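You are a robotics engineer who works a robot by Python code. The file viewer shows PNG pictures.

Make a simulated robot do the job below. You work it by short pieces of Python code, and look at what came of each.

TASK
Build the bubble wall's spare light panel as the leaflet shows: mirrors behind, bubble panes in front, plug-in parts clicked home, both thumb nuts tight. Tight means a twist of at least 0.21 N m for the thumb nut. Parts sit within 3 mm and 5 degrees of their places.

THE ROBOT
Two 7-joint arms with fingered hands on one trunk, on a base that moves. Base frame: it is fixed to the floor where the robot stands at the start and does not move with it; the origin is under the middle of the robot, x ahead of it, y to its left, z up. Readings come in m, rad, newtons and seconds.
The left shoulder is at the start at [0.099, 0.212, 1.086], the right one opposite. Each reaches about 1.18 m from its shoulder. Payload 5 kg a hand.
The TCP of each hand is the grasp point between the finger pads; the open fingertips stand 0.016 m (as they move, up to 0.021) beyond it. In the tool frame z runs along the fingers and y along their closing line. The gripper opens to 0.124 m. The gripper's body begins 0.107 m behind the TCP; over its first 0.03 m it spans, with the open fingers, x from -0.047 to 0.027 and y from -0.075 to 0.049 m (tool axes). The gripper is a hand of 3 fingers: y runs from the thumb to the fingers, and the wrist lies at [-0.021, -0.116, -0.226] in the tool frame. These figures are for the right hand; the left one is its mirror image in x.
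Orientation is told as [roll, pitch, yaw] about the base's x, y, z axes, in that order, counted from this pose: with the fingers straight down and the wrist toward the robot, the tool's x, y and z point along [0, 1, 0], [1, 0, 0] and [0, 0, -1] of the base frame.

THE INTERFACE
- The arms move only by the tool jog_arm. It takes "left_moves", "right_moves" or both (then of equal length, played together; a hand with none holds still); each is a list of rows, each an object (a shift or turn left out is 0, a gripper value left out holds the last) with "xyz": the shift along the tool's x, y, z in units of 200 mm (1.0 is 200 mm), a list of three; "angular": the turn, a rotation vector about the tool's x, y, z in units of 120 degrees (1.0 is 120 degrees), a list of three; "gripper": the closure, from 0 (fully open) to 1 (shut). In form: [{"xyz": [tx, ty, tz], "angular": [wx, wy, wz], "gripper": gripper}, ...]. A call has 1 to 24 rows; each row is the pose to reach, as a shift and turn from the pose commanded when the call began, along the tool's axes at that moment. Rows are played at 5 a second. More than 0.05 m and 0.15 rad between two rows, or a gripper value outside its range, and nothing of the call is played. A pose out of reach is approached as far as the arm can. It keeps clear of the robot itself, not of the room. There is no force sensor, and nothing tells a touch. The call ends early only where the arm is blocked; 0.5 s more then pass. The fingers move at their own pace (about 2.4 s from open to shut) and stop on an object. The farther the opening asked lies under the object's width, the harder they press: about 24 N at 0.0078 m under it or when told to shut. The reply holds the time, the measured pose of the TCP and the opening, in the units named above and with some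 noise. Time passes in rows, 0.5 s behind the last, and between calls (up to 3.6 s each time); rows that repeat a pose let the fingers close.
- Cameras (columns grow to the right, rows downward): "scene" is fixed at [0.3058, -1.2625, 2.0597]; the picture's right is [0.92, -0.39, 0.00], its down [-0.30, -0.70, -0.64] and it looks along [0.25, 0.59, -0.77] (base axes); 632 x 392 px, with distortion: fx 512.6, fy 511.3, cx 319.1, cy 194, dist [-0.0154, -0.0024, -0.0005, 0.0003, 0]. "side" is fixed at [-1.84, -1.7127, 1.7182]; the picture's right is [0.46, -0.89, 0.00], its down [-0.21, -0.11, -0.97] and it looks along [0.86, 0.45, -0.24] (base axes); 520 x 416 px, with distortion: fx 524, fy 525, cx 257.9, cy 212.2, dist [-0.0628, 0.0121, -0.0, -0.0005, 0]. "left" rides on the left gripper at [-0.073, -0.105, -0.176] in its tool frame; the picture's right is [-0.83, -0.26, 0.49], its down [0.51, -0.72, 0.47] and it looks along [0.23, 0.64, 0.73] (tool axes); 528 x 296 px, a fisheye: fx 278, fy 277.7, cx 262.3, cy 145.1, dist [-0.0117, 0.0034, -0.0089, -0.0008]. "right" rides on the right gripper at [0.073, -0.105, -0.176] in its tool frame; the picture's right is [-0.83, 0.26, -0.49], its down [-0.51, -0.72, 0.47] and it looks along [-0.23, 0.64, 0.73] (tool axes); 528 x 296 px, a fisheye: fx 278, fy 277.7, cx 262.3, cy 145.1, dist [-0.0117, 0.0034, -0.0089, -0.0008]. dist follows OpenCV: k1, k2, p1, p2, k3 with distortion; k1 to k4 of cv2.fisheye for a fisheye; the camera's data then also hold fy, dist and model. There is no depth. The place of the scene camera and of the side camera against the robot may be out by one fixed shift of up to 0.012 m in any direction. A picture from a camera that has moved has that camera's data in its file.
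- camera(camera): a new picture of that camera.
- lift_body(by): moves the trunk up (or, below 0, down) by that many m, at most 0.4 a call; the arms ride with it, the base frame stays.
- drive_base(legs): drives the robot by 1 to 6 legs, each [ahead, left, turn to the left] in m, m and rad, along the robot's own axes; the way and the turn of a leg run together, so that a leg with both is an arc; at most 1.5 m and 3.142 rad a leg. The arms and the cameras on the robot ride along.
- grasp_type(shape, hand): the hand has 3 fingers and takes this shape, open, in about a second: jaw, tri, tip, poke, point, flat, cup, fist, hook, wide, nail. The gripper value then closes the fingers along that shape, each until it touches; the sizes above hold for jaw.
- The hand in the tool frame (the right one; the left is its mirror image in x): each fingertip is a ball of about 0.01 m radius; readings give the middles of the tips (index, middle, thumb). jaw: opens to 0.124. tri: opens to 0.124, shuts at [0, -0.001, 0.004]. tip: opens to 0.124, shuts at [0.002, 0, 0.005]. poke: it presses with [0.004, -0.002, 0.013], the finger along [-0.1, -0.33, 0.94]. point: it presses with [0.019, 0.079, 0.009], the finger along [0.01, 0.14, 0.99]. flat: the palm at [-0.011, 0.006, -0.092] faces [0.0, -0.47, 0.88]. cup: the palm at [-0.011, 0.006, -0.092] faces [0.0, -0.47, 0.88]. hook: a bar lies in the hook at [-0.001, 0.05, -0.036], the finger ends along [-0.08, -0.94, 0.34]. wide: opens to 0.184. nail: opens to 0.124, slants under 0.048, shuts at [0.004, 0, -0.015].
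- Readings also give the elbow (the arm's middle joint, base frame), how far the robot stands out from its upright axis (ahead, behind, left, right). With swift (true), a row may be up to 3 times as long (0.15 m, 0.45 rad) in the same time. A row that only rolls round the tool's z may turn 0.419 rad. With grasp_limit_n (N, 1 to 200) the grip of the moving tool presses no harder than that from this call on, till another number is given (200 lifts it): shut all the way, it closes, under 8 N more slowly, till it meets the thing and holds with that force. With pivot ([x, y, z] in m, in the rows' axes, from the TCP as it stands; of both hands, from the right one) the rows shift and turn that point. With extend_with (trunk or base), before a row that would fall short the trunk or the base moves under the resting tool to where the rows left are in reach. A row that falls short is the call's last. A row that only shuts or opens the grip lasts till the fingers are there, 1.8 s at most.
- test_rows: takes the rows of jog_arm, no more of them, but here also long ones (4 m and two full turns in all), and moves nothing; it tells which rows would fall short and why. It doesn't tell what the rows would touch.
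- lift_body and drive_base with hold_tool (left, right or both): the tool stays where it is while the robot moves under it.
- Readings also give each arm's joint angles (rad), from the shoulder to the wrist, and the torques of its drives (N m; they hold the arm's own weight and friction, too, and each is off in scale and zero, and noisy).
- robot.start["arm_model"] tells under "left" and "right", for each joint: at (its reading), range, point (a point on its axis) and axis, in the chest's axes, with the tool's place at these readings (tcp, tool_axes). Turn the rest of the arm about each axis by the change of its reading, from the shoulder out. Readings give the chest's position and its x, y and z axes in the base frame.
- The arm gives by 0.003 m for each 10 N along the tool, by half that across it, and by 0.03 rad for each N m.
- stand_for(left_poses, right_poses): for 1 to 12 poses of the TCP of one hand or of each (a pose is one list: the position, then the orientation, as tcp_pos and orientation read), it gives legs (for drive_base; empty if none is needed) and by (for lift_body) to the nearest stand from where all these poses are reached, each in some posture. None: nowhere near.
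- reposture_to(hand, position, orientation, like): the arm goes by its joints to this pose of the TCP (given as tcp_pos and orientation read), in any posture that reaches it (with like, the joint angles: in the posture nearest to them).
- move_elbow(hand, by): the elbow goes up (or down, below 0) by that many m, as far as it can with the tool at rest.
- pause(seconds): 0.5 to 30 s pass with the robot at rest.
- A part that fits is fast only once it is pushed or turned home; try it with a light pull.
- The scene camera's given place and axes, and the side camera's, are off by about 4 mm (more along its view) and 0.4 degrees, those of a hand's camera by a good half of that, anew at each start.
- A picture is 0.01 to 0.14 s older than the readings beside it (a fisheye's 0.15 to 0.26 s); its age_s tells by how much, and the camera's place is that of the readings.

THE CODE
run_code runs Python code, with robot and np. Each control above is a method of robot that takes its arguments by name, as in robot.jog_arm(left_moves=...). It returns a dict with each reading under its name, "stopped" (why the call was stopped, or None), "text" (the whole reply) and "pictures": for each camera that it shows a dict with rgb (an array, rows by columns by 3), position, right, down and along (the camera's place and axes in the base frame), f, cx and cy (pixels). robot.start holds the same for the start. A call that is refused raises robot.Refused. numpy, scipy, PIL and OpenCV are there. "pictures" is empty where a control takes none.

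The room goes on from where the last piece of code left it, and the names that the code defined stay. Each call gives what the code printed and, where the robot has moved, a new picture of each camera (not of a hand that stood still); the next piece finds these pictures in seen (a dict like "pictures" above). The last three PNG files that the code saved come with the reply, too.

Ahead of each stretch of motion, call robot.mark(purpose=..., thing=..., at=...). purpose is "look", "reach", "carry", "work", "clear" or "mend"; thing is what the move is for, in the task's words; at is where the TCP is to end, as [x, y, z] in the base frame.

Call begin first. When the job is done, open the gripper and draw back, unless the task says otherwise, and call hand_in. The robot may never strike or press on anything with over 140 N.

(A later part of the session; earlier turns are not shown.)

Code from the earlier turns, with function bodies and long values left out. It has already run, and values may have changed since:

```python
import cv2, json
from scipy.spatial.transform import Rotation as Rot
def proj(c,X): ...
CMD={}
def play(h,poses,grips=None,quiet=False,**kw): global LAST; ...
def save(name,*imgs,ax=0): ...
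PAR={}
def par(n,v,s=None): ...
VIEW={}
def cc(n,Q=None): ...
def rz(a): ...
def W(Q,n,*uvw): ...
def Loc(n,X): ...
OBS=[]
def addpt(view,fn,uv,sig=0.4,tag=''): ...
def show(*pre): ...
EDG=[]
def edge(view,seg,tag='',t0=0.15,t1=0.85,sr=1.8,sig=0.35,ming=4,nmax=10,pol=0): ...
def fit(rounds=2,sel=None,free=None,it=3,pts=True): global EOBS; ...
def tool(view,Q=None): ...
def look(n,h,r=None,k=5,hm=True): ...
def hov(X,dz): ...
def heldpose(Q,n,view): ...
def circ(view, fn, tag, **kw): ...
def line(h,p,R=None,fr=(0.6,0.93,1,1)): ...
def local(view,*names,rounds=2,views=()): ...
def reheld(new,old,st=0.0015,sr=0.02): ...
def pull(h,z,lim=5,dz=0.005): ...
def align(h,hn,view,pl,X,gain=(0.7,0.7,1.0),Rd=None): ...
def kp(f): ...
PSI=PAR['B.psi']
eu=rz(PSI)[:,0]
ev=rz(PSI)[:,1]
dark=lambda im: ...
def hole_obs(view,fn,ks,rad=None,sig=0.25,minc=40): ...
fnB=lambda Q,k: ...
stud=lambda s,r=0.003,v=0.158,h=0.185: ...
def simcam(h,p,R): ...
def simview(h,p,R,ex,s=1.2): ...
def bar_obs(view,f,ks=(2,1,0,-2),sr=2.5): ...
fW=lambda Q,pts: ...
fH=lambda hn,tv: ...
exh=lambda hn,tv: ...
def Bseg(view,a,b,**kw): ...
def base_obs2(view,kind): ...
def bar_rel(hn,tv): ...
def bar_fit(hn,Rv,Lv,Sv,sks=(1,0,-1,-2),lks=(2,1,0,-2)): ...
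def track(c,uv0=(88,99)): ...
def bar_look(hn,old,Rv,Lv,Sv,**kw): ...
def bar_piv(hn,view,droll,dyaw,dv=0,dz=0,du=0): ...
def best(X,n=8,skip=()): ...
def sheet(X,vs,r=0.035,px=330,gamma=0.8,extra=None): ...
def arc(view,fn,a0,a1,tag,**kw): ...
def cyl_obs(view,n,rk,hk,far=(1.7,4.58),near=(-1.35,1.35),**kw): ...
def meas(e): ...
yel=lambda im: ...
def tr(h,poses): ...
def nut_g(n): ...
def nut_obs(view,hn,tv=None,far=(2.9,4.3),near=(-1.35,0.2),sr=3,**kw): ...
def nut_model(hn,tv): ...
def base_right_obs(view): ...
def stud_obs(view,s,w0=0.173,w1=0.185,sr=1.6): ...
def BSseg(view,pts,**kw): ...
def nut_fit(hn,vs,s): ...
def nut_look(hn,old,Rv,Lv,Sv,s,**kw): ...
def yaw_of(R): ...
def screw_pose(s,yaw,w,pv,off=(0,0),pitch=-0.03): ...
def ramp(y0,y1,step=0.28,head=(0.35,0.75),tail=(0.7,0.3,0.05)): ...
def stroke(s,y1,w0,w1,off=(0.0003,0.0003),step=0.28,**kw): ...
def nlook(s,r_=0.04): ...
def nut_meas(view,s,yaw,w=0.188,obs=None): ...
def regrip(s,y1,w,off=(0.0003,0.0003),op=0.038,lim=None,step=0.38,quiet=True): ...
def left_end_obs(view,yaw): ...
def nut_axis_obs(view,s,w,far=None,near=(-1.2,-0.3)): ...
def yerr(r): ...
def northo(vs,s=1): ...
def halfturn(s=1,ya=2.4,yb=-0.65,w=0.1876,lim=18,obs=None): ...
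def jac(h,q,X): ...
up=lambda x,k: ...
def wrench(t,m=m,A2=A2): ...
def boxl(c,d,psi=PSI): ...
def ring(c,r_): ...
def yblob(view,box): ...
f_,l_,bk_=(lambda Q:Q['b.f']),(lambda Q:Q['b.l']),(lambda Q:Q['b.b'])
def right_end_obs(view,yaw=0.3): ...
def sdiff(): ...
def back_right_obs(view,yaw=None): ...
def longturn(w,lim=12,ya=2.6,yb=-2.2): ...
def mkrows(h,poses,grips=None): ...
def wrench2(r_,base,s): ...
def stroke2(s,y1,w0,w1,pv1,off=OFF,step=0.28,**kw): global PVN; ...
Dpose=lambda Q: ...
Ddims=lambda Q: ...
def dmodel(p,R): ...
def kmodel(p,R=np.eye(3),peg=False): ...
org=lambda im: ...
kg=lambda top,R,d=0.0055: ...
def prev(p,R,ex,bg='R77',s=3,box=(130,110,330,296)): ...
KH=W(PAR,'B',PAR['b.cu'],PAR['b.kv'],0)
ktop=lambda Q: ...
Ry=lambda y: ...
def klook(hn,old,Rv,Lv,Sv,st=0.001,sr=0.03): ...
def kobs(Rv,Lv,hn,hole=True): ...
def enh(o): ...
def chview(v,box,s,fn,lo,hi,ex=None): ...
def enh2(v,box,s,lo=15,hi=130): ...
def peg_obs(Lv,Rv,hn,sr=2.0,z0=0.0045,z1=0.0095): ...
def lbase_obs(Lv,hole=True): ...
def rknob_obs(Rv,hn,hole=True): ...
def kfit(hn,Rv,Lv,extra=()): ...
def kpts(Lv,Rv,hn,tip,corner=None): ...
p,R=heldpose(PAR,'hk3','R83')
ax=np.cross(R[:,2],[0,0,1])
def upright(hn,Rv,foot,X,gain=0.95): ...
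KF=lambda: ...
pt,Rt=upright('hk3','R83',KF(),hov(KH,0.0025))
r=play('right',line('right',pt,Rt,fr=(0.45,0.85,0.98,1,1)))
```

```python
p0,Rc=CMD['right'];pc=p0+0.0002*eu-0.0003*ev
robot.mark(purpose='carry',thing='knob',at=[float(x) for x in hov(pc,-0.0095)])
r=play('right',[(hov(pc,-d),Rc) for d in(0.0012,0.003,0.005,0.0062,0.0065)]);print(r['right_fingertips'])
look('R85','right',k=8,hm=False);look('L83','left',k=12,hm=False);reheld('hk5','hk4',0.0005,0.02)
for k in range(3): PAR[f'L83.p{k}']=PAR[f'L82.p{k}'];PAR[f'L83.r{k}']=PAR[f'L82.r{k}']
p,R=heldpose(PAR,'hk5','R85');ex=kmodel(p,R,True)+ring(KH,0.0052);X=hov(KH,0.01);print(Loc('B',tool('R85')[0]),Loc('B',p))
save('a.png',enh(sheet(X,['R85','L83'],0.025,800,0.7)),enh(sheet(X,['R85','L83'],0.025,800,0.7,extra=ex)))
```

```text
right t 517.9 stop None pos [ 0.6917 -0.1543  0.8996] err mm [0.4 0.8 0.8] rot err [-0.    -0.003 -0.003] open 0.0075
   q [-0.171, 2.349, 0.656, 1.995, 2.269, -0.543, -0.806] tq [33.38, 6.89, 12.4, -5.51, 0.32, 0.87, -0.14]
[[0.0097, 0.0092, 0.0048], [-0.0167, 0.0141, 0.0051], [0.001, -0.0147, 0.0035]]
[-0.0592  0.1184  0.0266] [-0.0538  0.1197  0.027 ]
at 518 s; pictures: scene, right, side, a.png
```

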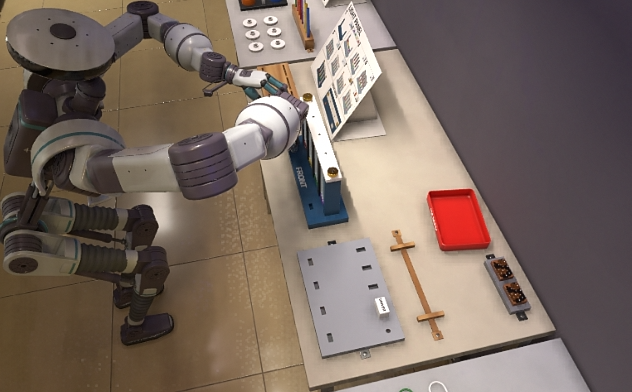

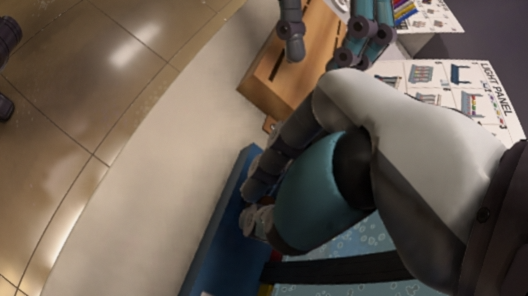

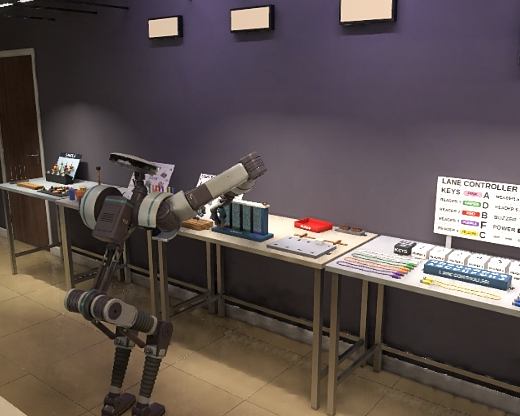

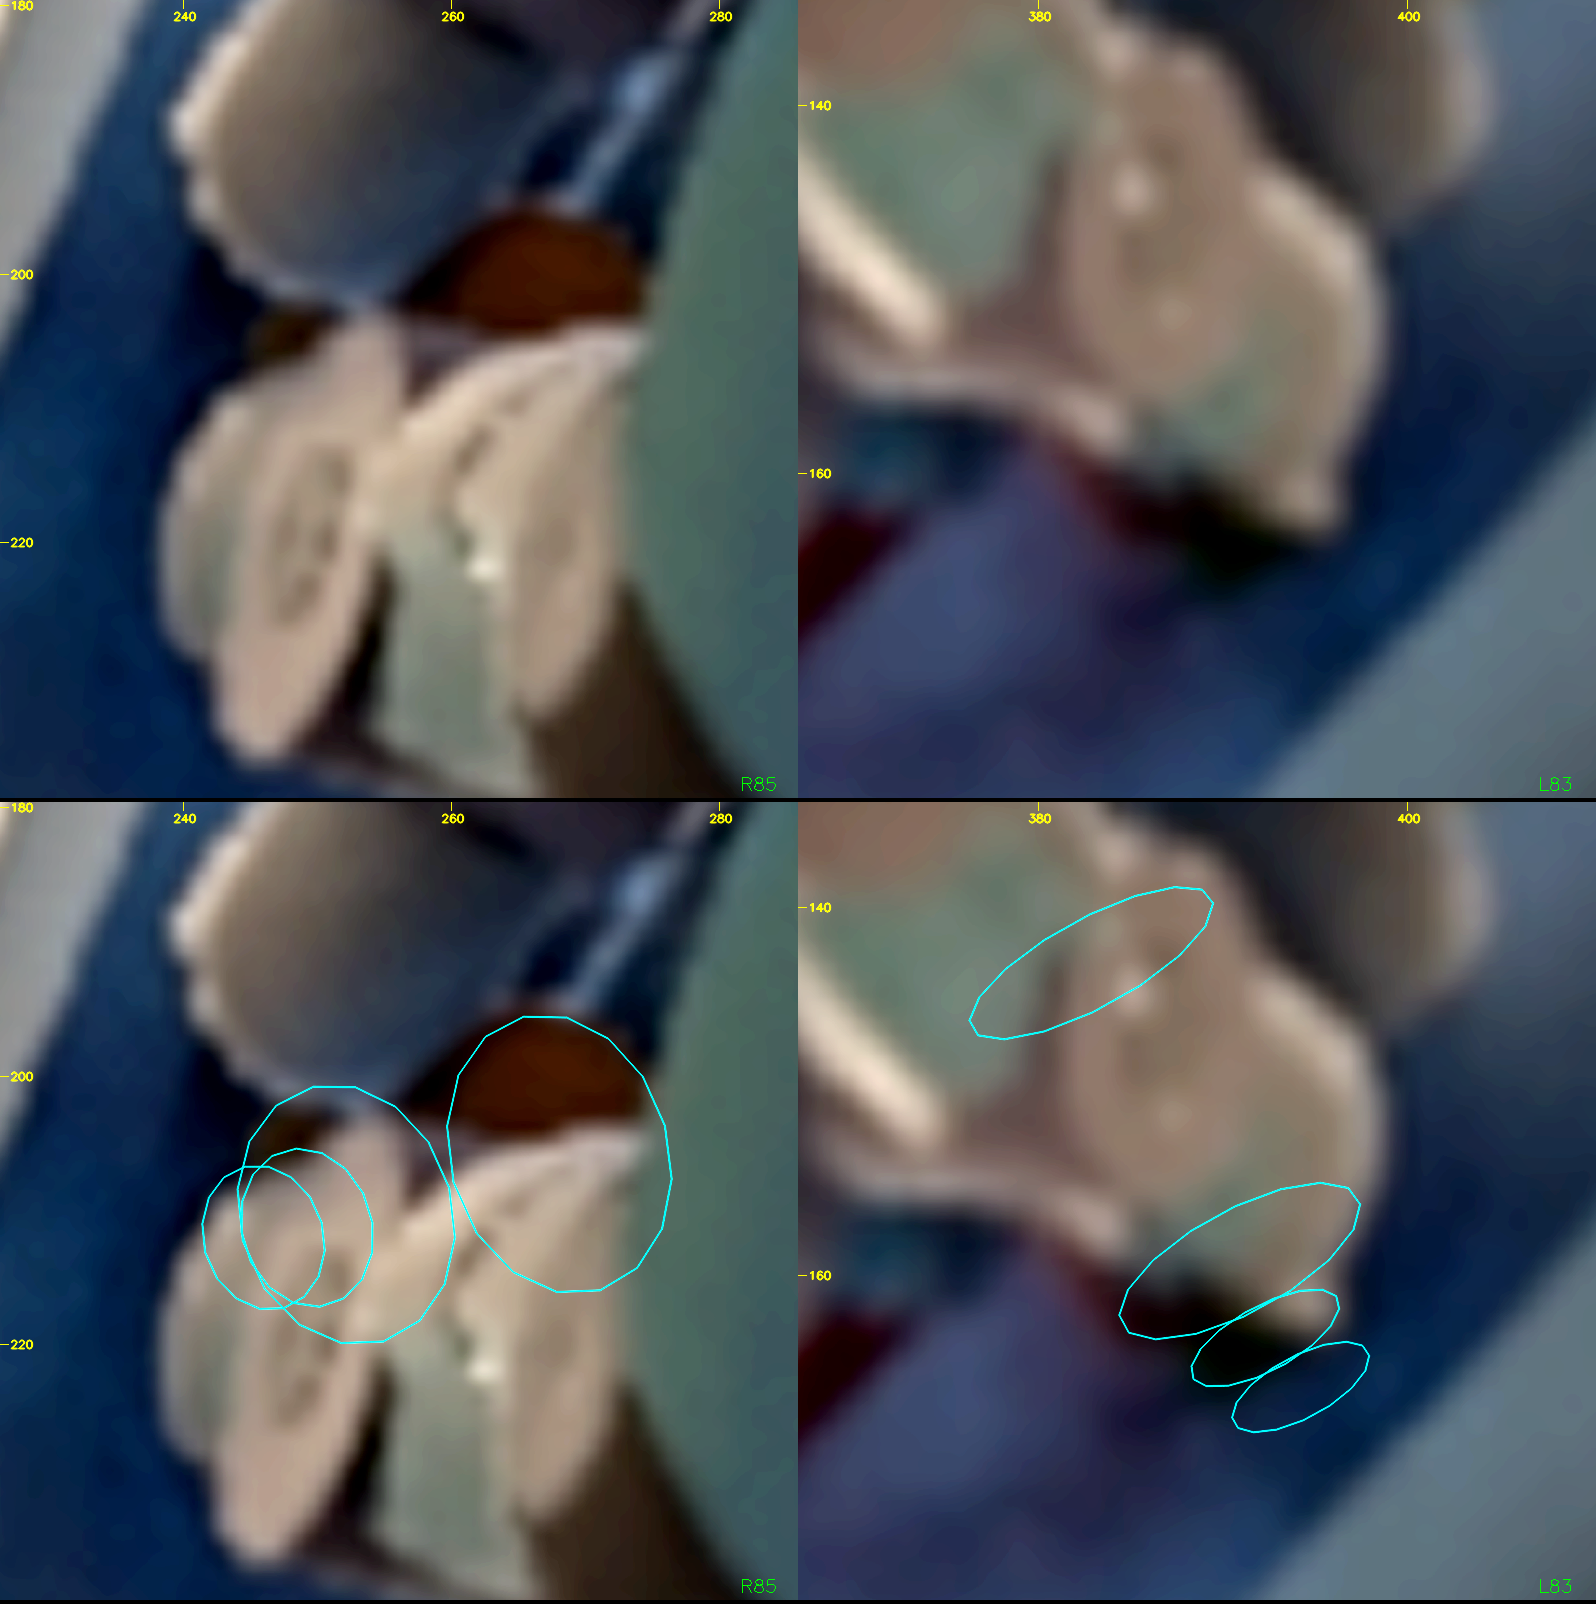

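```python
p1,Rc=CMD['right'];p1=p1.copy()
robot.mark(purpose='work',thing='knob',at=[float(x) for x in hov(p1,-0.005)])
r=play('right',[(hov(p1,-d),Rc) for d in(0.002,0.0045,0.008,0.012,0.015,0.0175,0.0175,0.0175)],grasp_limit_n=200);print(r['right_fingertips'],Loc('B',np.array(r['right_tcp_pos'])))
look('R86','right',k=8,hm=False);look('L84','left',k=12,hm=False);reheld('hk6','hk5',0.0005,0.02)
for k in range(3): PAR[f'L84.p{k}']=PAR[f'L82.p{k}'];PAR[f'L84.r{k}']=PAR[f'L82.r{k}']
ex=kmodel(hov(KH,0.0215));X=hov(KH,0.01);print(Loc('B',tool('R86')[0]))
save('a.png',enh(sheet(X,['R86','L84'],0.03,800,0.7)),enh(sheet(X,['R86','L84'],0.03,800,0.7,extra=ex)))
```

```text
right t 519.6 stop None pos [ 0.6899 -0.1535  0.8918] err mm [-1.4  1.6 10.5] rot err [ 0.003 -0.008 -0.006] open 0.0077
   q [-0.178, 2.354, 0.639, 2.0, 2.264, -0.511, -0.81] tq [21.17, 8.2, 5.81, 1.22, 0.06, -0.36, -0.22]
[[0.0079, 0.0069, 0.0028], [-0.0154, 0.0127, 0.0039], [0.0, -0.0144, 0.0026]] [-0.0606  0.1188  0.0187]
[-0.0601  0.1186  0.0182]
at 520 s; pictures: scene, right, side, a.png
```

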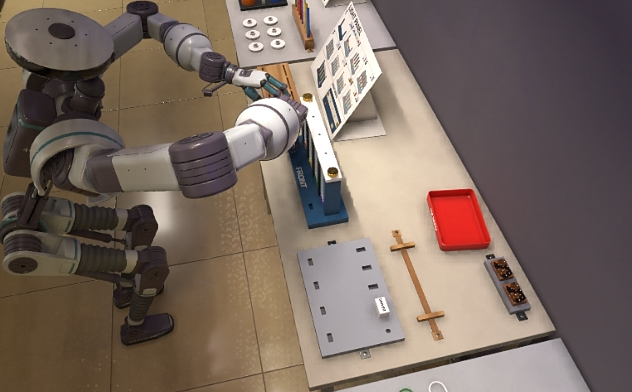

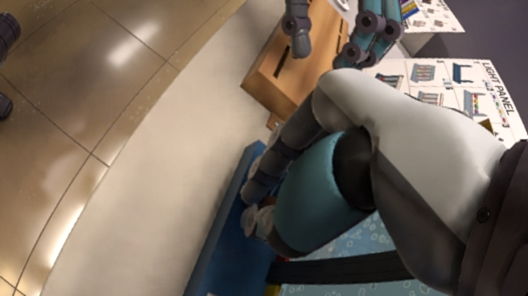

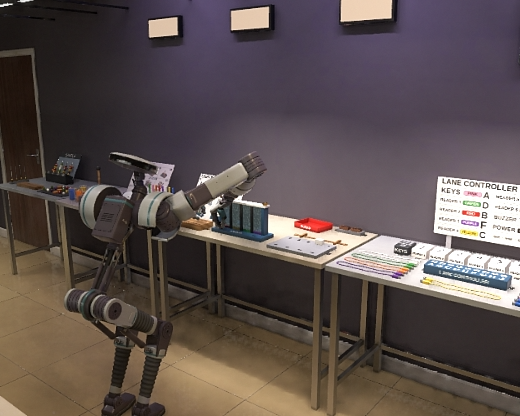

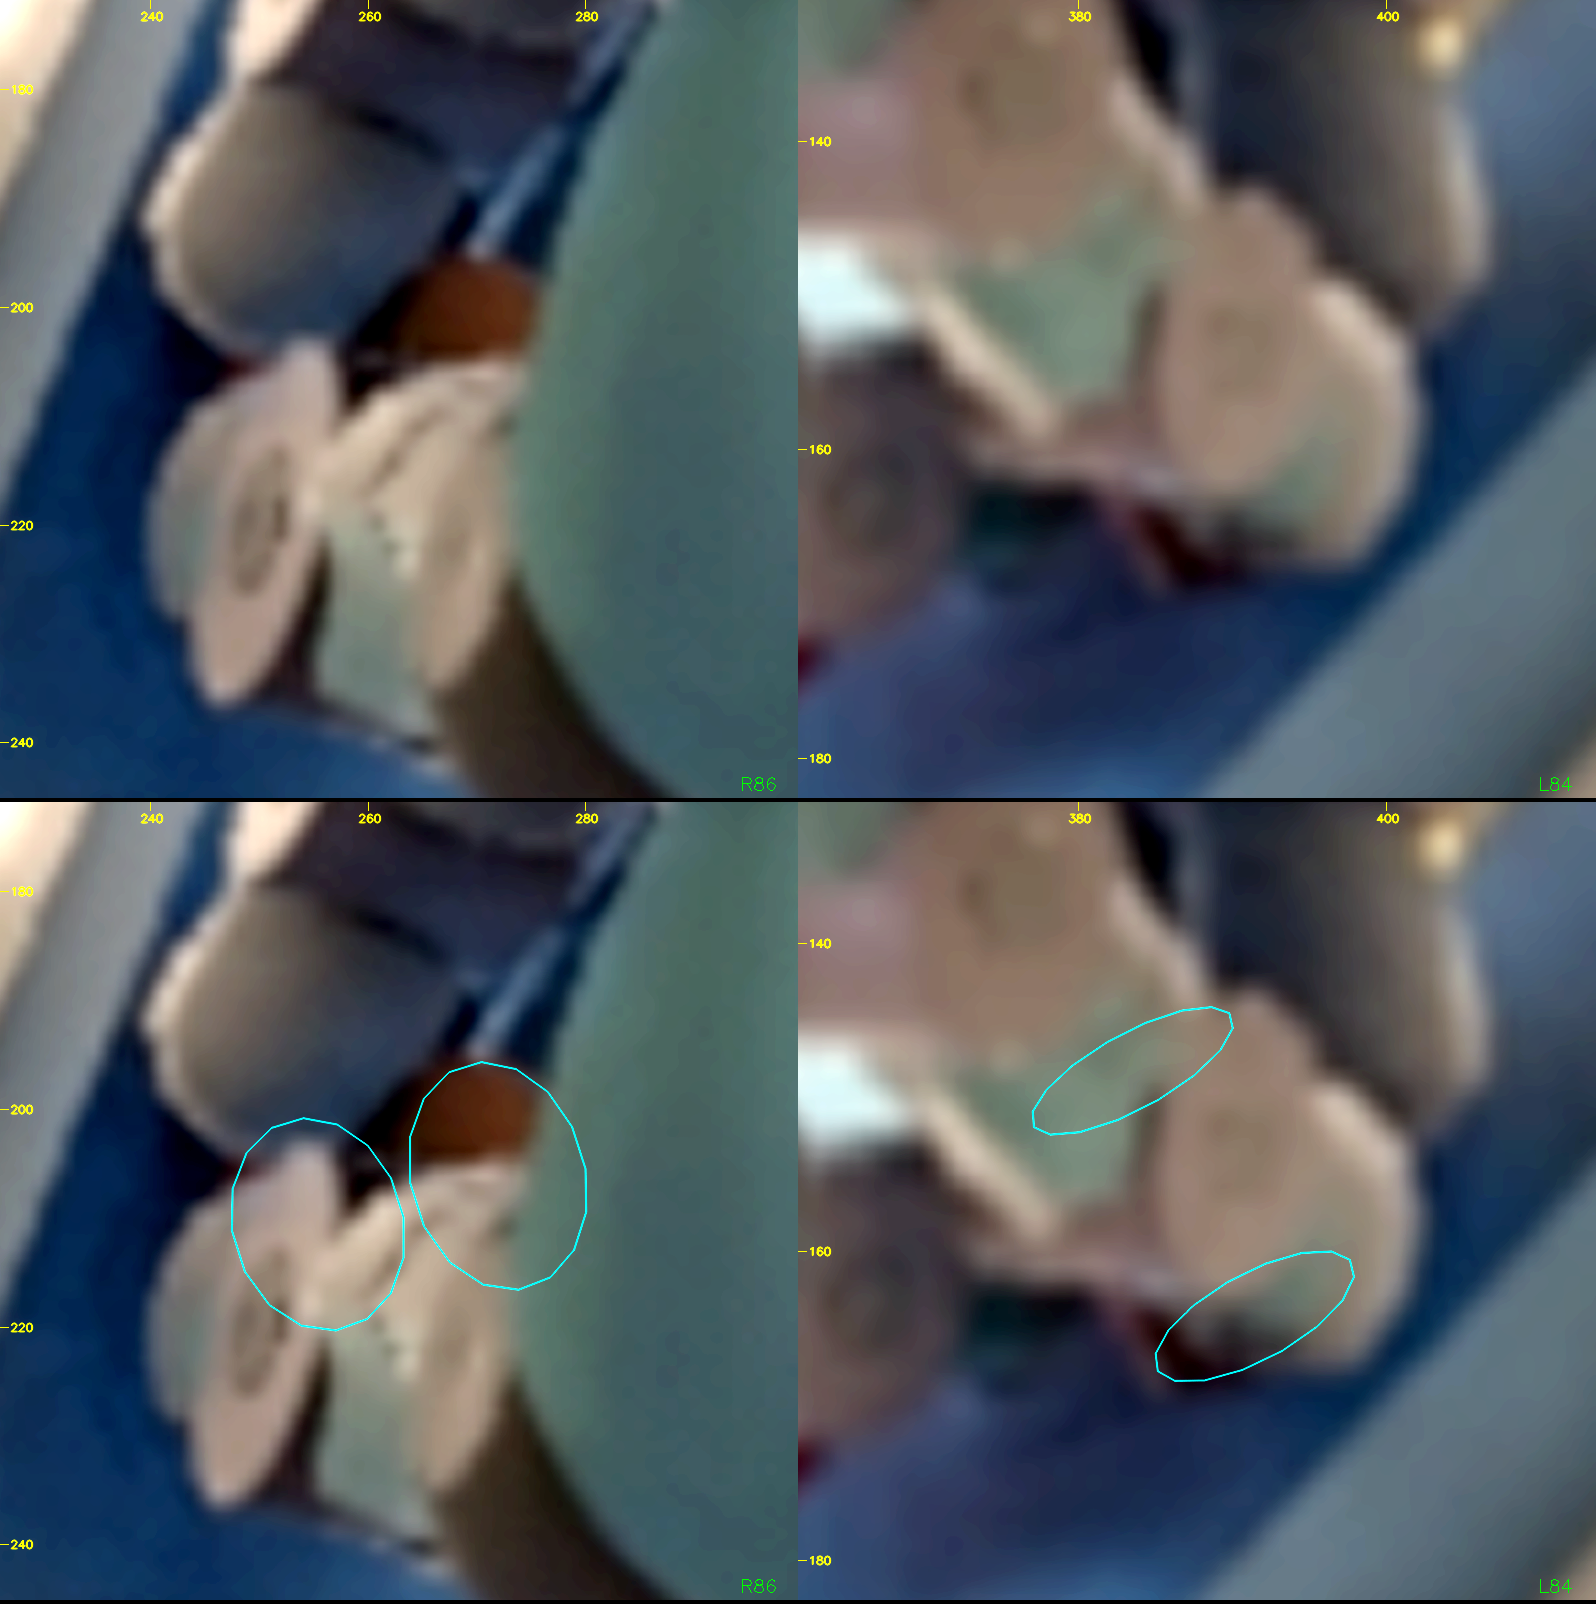

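```python
robot.mark(purpose='work',thing='knob',at=[float(x) for x in np.r_[CMD['right'][0][:2],0.8995]])
r=pull('right',0.8925,5,0.007);print(r['right_fingertips'],Loc('B',np.array(r['right_tcp_pos'])))
look('R87','right',k=8,hm=False);look('L85','left',k=12,hm=False)
for k in range(3): PAR[f'L85.p{k}']=PAR[f'L82.p{k}'];PAR[f'L85.r{k}']=PAR[f'L82.r{k}']
ex=kmodel(hov(KH,0.0215));X=hov(KH,0.01);print(Loc('B',tool('R87')[0]))
save('a.png',enh(sheet(X,['R87','L85'],0.03,800,0.7)),enh(sheet(X,['R87','L85'],0.03,800,0.7,extra=ex)))
```

```text
right t 521.0 stop None pos [ 0.6913 -0.1551  0.8984] err mm [ 0.   0.  -1.1] rot err [ 0.     0.001 -0.003] open 0.007
   q [-0.173, 2.349, 0.651, 1.997, 2.272, -0.539, -0.808] tq [37.03, 7.66, 15.35, -6.88, 1.1, 1.46, -0.16]
[[0.0078, 0.0095, 0.0041], [-0.0158, 0.0153, 0.0067], [0.0011, -0.0151, 0.0034]] [-0.0589  0.1175  0.0253]
[-0.0594  0.1176  0.0254]
at 521 s; pictures: scene, right, side, a.png
```

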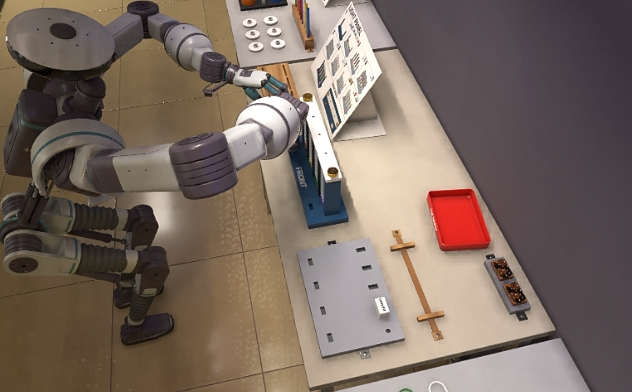

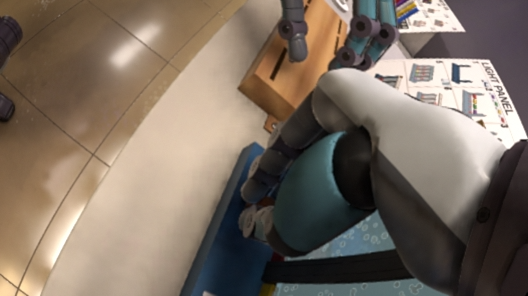

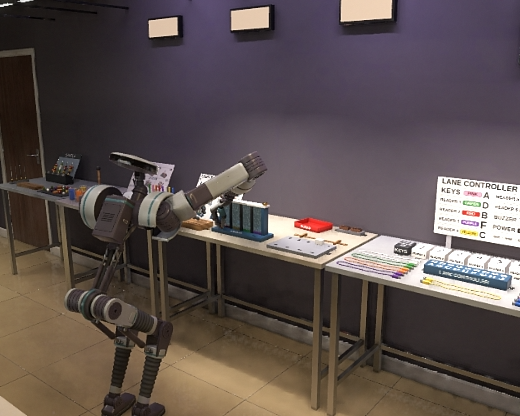

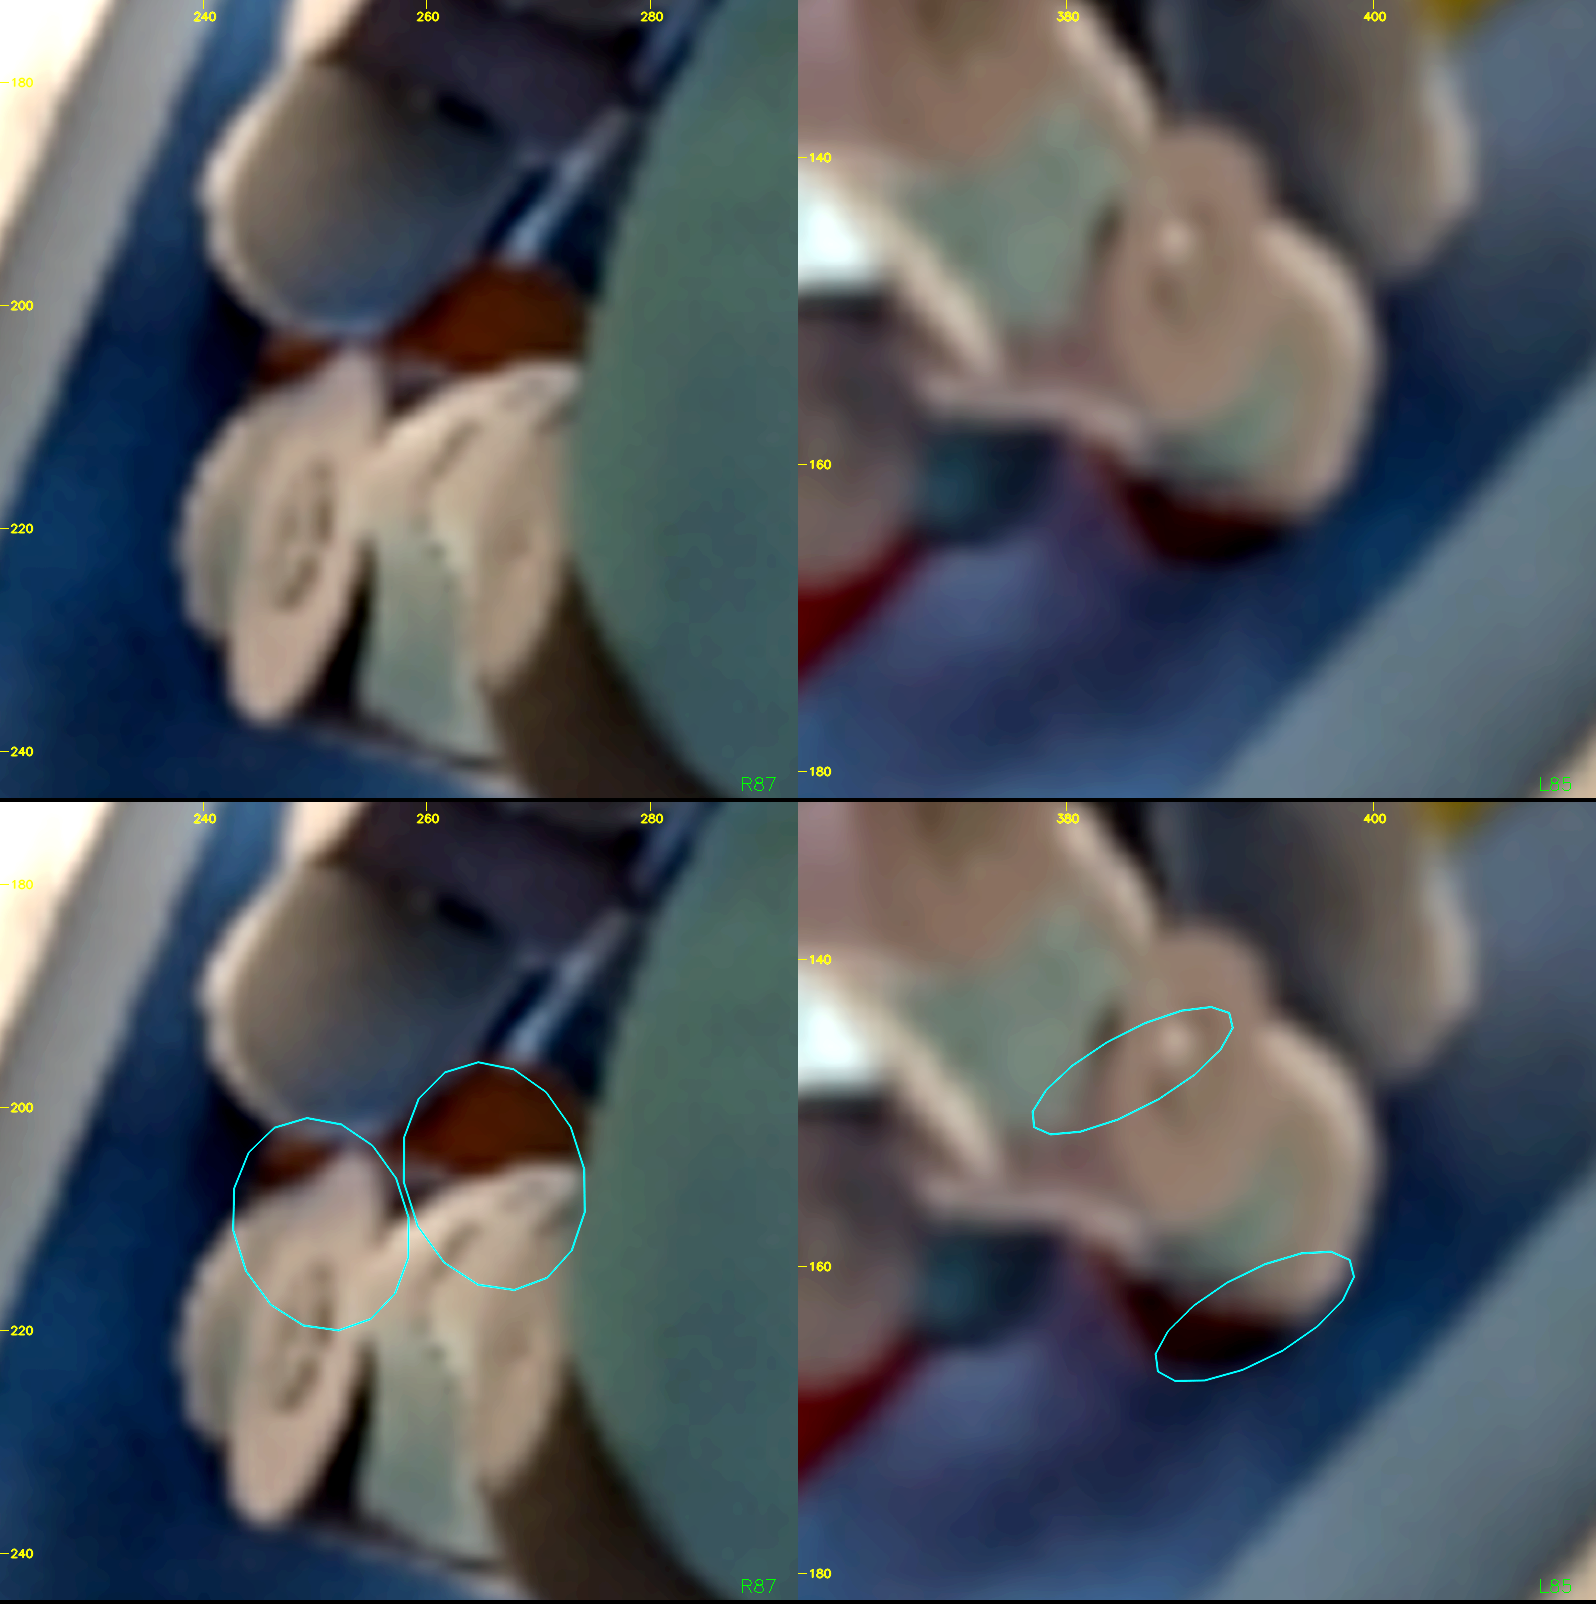

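```python
for v in('L83','L84','L85'):
    lbase_obs(v,hole=False);local(v);show(v+'.')
for v in('R85','R86','R87'):
    Bseg(v,lambda Q:(f_(Q),0.18,-Q['b.t']),lambda Q:(f_(Q),0.05,-Q['b.t']),t0=0.05,t1=0.95,nmax=12,sr=2.5)
    Bseg(v,lambda Q:(f_(Q),0.18,0),lambda Q:(f_(Q),0.05,0),t0=0.05,t1=0.95,nmax=12,sr=2.0)
    Bseg(v,lambda Q:(f_(Q),l_(Q),0),lambda Q:(-0.058,l_(Q),0),t0=0.1,t1=0.9,nmax=5,sr=2.5);local(v);show(v+'.')
def vplane(v,O,a,ur,wr,s=30000,lo=10,hi=110):
    xs,zs=np.meshgrid(np.arange(ur[0],ur[1],1/s),np.arange(wr[1],wr[0],-1/s));X=O+xs.reshape(-1,1)*a+zs.reshape(-1,1)*np.array([0,0,1])
    m=proj(cc(v),X).astype(np.float32).reshape(*xs.shape,2);o=cv2.remap(VIEW[v]['rgb'].astype(np.float32),m[...,0],m[...,1],cv2.INTER_CUBIC)
    o=np.clip((255*(np.clip(o,0,255)/255)**0.7-lo)*255/(hi-lo),0,255).astype(np.uint8)
    for k in range(int(np.ceil(wr[0]*200)),int(wr[1]*200)+1):
        y=int((wr[1]-k/200)*s);cv2.line(o,(0,y),(14,y),(255,255,0),1);cv2.putText(o,str(k*5),(16,y+4),0,0.45,(255,255,0),1)
    cv2.putText(o,v,(o.shape[1]-60,20),0,0.6,(0,255,0),1);return o
def side(v,O,**kw):
    d=cc(v)['position']-O;a=np.array([-d[1],d[0],0])/np.hypot(d[0],d[1]);return vplane(v,O,a,**kw)
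save('a.png',np.concatenate([side(v,KH,ur=(-0.018,0.018),wr=(-0.012,0.018),s=16000,lo=20,hi=100) for v in('L83','L84','L85')],1),np.concatenate([side(v,KH,ur=(-0.018,0.018),wr=(-0.016,0.042),s=16000,lo=15,hi=120) for v in('R85','R86','R87')],1))
```

```text
{'L83': (31, 0.16)}
L83.p0=-0.8(0.5)  L83.r0=0.1(0.7)  L83.p1=0.1(0.4)  L83.r1=0.2(0.8)  L83.p2=-0.2(0.4)  L83.r2=-0.7(0.7)
{'L84': (32, 0.18)}
L84.p0=-0.6(0.4)  L84.r0=-0.2(0.7)  L84.p1=-0.0(0.4)  L84.r1=-0.0(0.8)  L84.p2=0.4(0.4)  L84.r2=-0.7(0.7)
{'L85': (32, 0.12)}
L85.p0=-0.7(0.4)  L85.r0=-0.3(0.7)  L85.p1=-0.2(0.4)  L85.r1=-0.0(0.8)  L85.p2=0.5(0.4)  L85.r2=-0.7(0.7)
{'R85': (27, 0.14)}
R85.p0=-0.1(0.3)  R85.r0=0.5(0.8)  R85.p1=0.8(0.4)  R85.r1=-0.1(0.8)  R85.p2=0.5(0.5)  R85.r2=0.1(0.8)
{'R86': (26, 0.19)}
R86.p0=0.3(0.3)  R86.r0=0.3(0.8)  R86.p1=0.6(0.4)  R86.r1=-0.3(0.8)  R86.p2=0.6(0.5)  R86.r2=0.1(0.8)
{'R87': (27, 0.13)}
R87.p0=-0.2(0.3)  R87.r0=0.3(0.8)  R87.p1=0.7(0.4)  R87.r1=-0.0(0.8)  R87.p2=0.3(0.5)  R87.r2=0.1(0.8)
at 521 s; pictures: a.png
```

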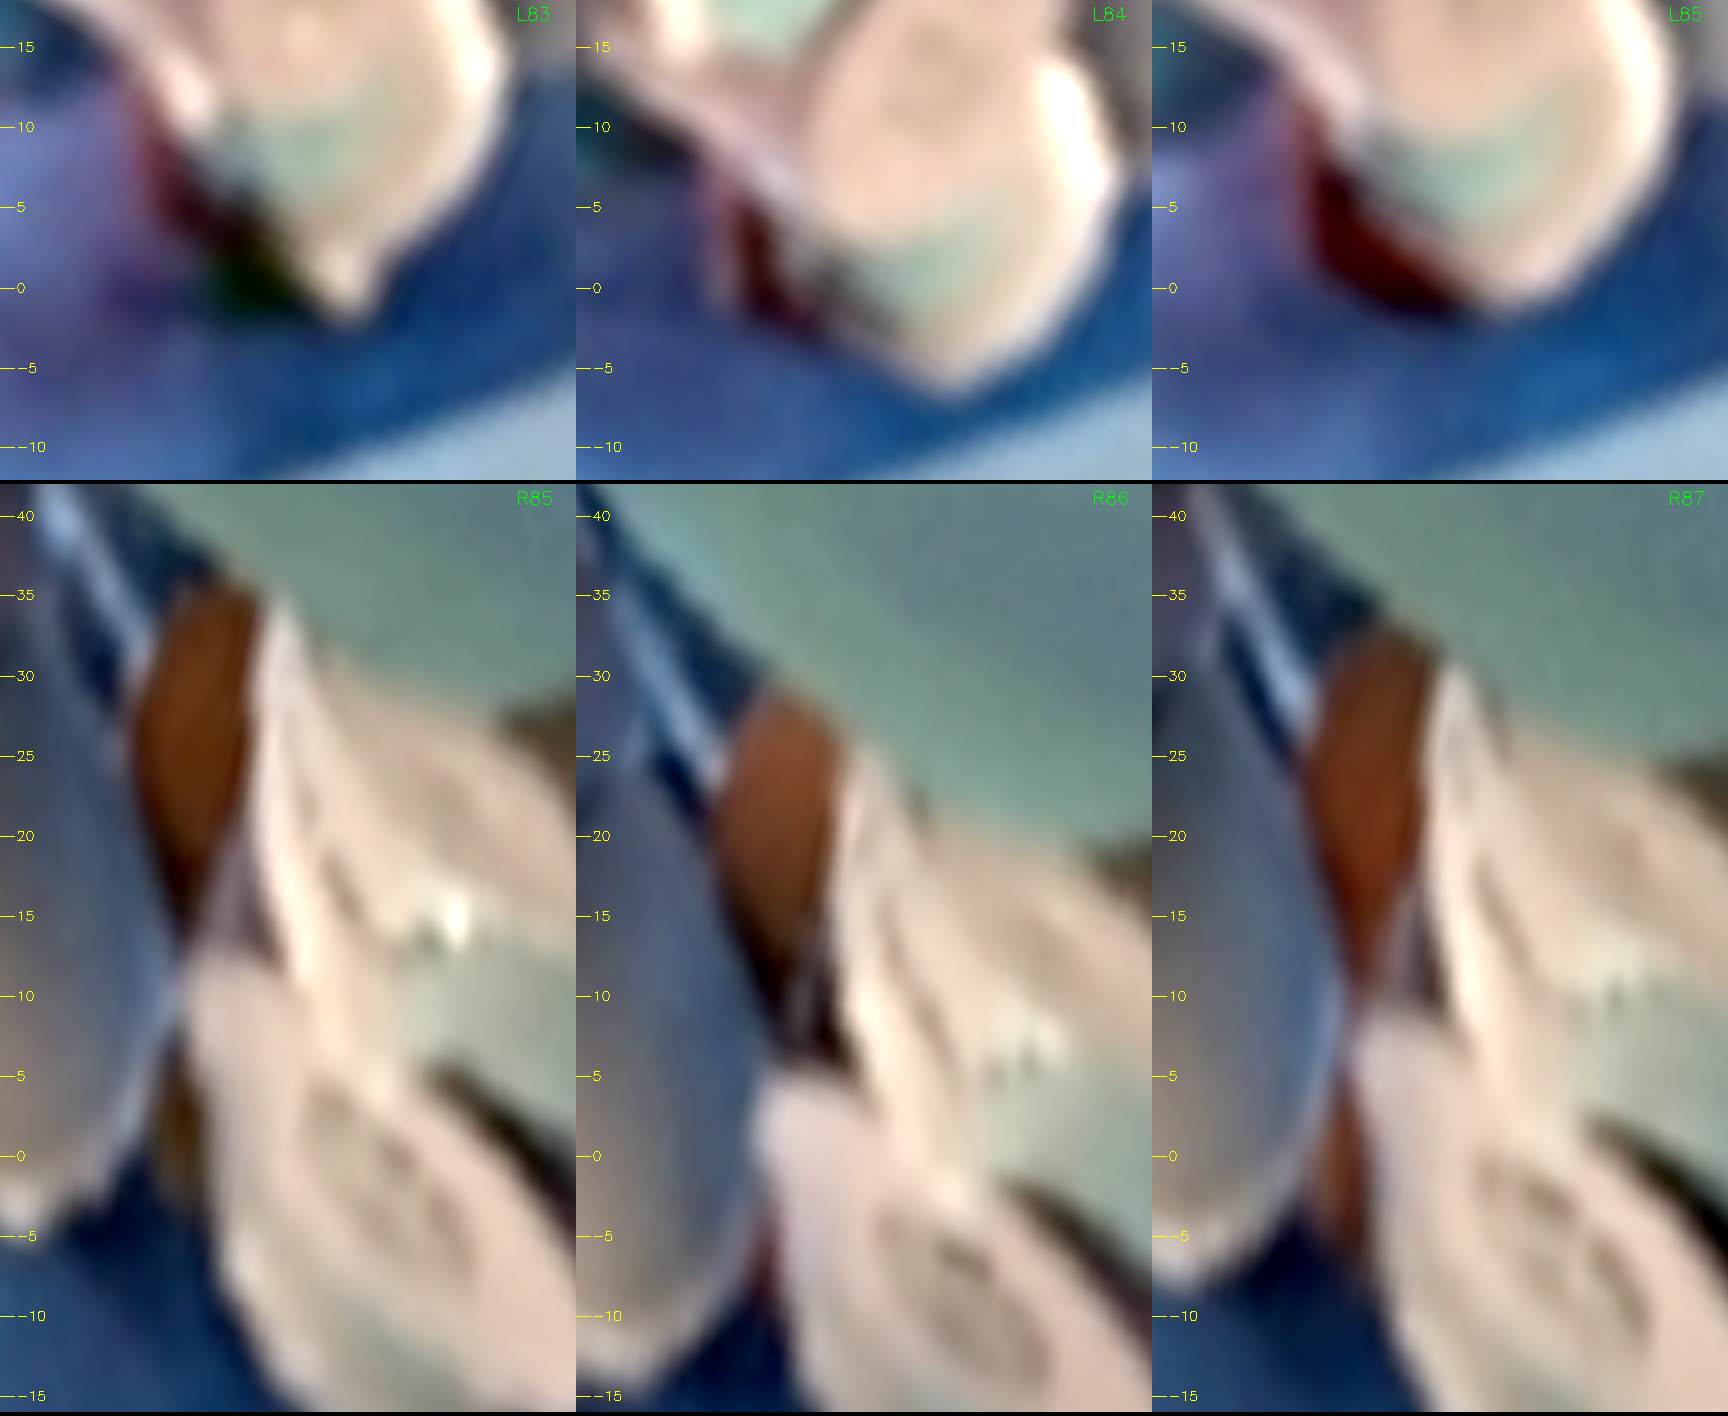

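```python
p0,Rc=CMD['right'];zb=PAR['B.z']
pw=lambda w:np.r_[p0[:2]+0.0004*eu[:2]-0.0004*ev[:2],zb+w]
robot.mark(purpose='work',thing='knob',at=[float(x) for x in pw(0.020)])
r=play('right',[(pw(w),Rc) for w in(0.024,0.022,0.018,0.013,0.008,0.005,0.003,0.003,0.003)],grasp_limit_n=200);print(r['right_fingertips'],Loc('B',np.array(r['right_tcp_pos'])))
def kcheck(Rv,Lv,prev):
    look(Rv,'right',k=8,hm=False);look(Lv,'left',k=12,hm=False);lbase_obs(Lv,hole=False);local(Lv);v=Rv
    Bseg(v,lambda Q:(f_(Q),0.18,-Q['b.t']),lambda Q:(f_(Q),0.05,-Q['b.t']),t0=0.05,t1=0.95,nmax=12,sr=2.5)
    Bseg(v,lambda Q:(f_(Q),0.18,0),lambda Q:(f_(Q),0.05,0),t0=0.05,t1=0.95,nmax=12,sr=2.0)
    Bseg(v,lambda Q:(f_(Q),l_(Q),0),lambda Q:(-0.058,l_(Q),0),t0=0.1,t1=0.9,nmax=5,sr=2.5);local(v);print(Loc('B',tool(Rv)[0]))
    save('a.png',np.concatenate([side(v,KH,ur=(-0.018,0.018),wr=(-0.012,0.018),s=16000,lo=20,hi=100) for v in[x[1] for x in prev]+[Lv]],1),np.concatenate([side(v,KH,ur=(-0.018,0.018),wr=(-0.016,0.042),s=16000,lo=15,hi=120) for v in[x[0] for x in prev]+[Rv]],1))
kcheck('R88','L86',[('R86','L84'),('R87','L85')])
```

```text
right t 522.9 stop None pos [ 0.6895 -0.1541  0.8919] err mm [-2.1  1.5 15.8] rot err [ 0.007 -0.013 -0.006] open 0.007
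   q [-0.187, 2.351, 0.648, 2.0, 2.251, -0.513, -0.803] tq [16.92, 8.04, 3.36, -0.62, -0.83, 0.44, -0.25]
[[0.0089, 0.0033, 0.0022], [-0.0165, 0.0137, 0.004], [0.001, -0.0127, 0.0021]] [-0.0608  0.1182  0.0188]
{'L86': (31, 0.17)}
{'R88': (25, 0.21)}
[-0.0601  0.1193  0.0191]
at 523 s; pictures: scene, right, side, a.png
```

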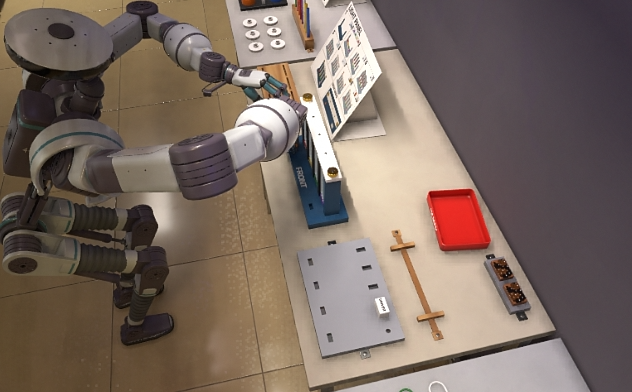

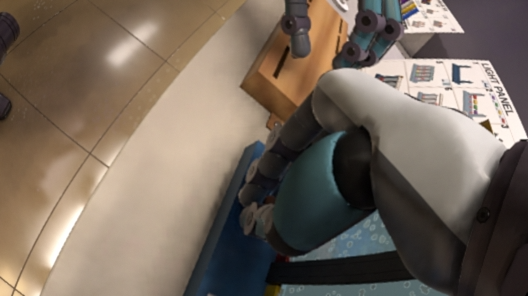

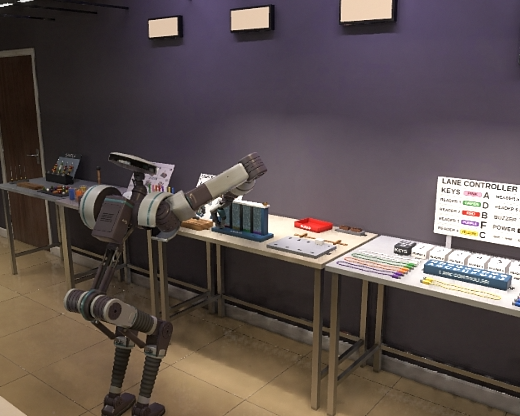

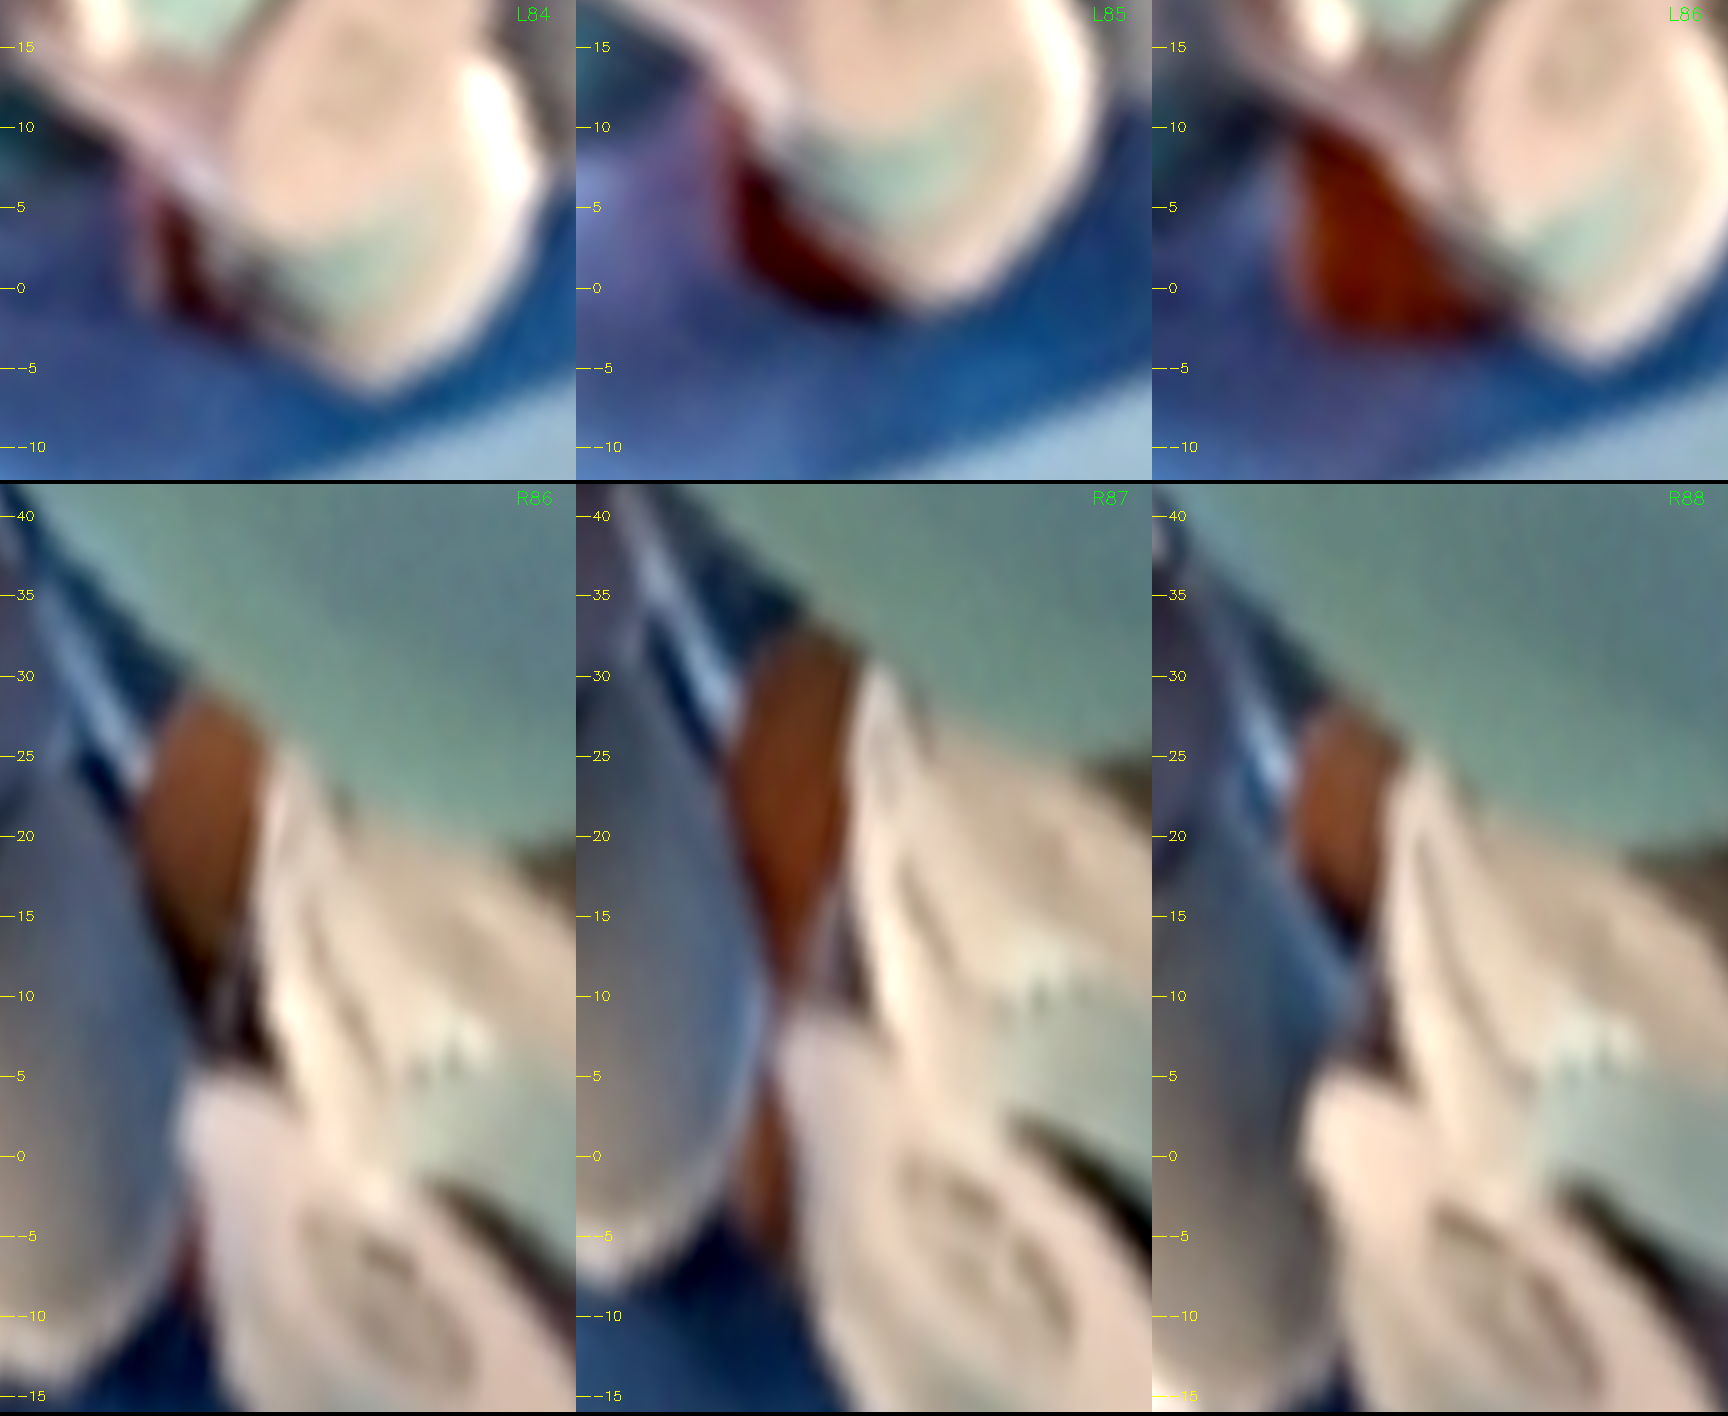

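```python
robot.mark(purpose='work',thing='knob',at=[float(x) for x in pw(0.027)])
r=play('right',[(pw(w),Rc) for w in(0.012,0.018,0.020,0.020,0.020,0.0225,0.025,0.027,0.027,0.027)],grasp_limit_n=2.5);print(r['right_fingertips'],Loc('B',np.array(r['right_tcp_pos'])))
kcheck('R89','L87',[('R87','L85'),('R88','L86')])
```

```text
right t 525.0 stop None pos [ 0.6913 -0.1554  0.8979] err mm [-0.3  0.2 -2.2] rot err [ 0.002  0.003 -0.004] open 0.0067
   q [-0.169, 2.351, 0.649, 1.995, 2.279, -0.539, -0.815] tq [36.04, 8.12, 15.17, -7.8, 0.47, 1.39, -0.17]
[[0.0092, 0.0092, 0.0038], [-0.0145, 0.0157, 0.0058], [0.0014, -0.0153, 0.003]] [-0.0588  0.1172  0.0248]
{'L87': (31, 0.1)}
{'R89': (27, 0.22)}
[-0.059   0.1183  0.026 ]
at 525 s; pictures: scene, right, side, a.png
```

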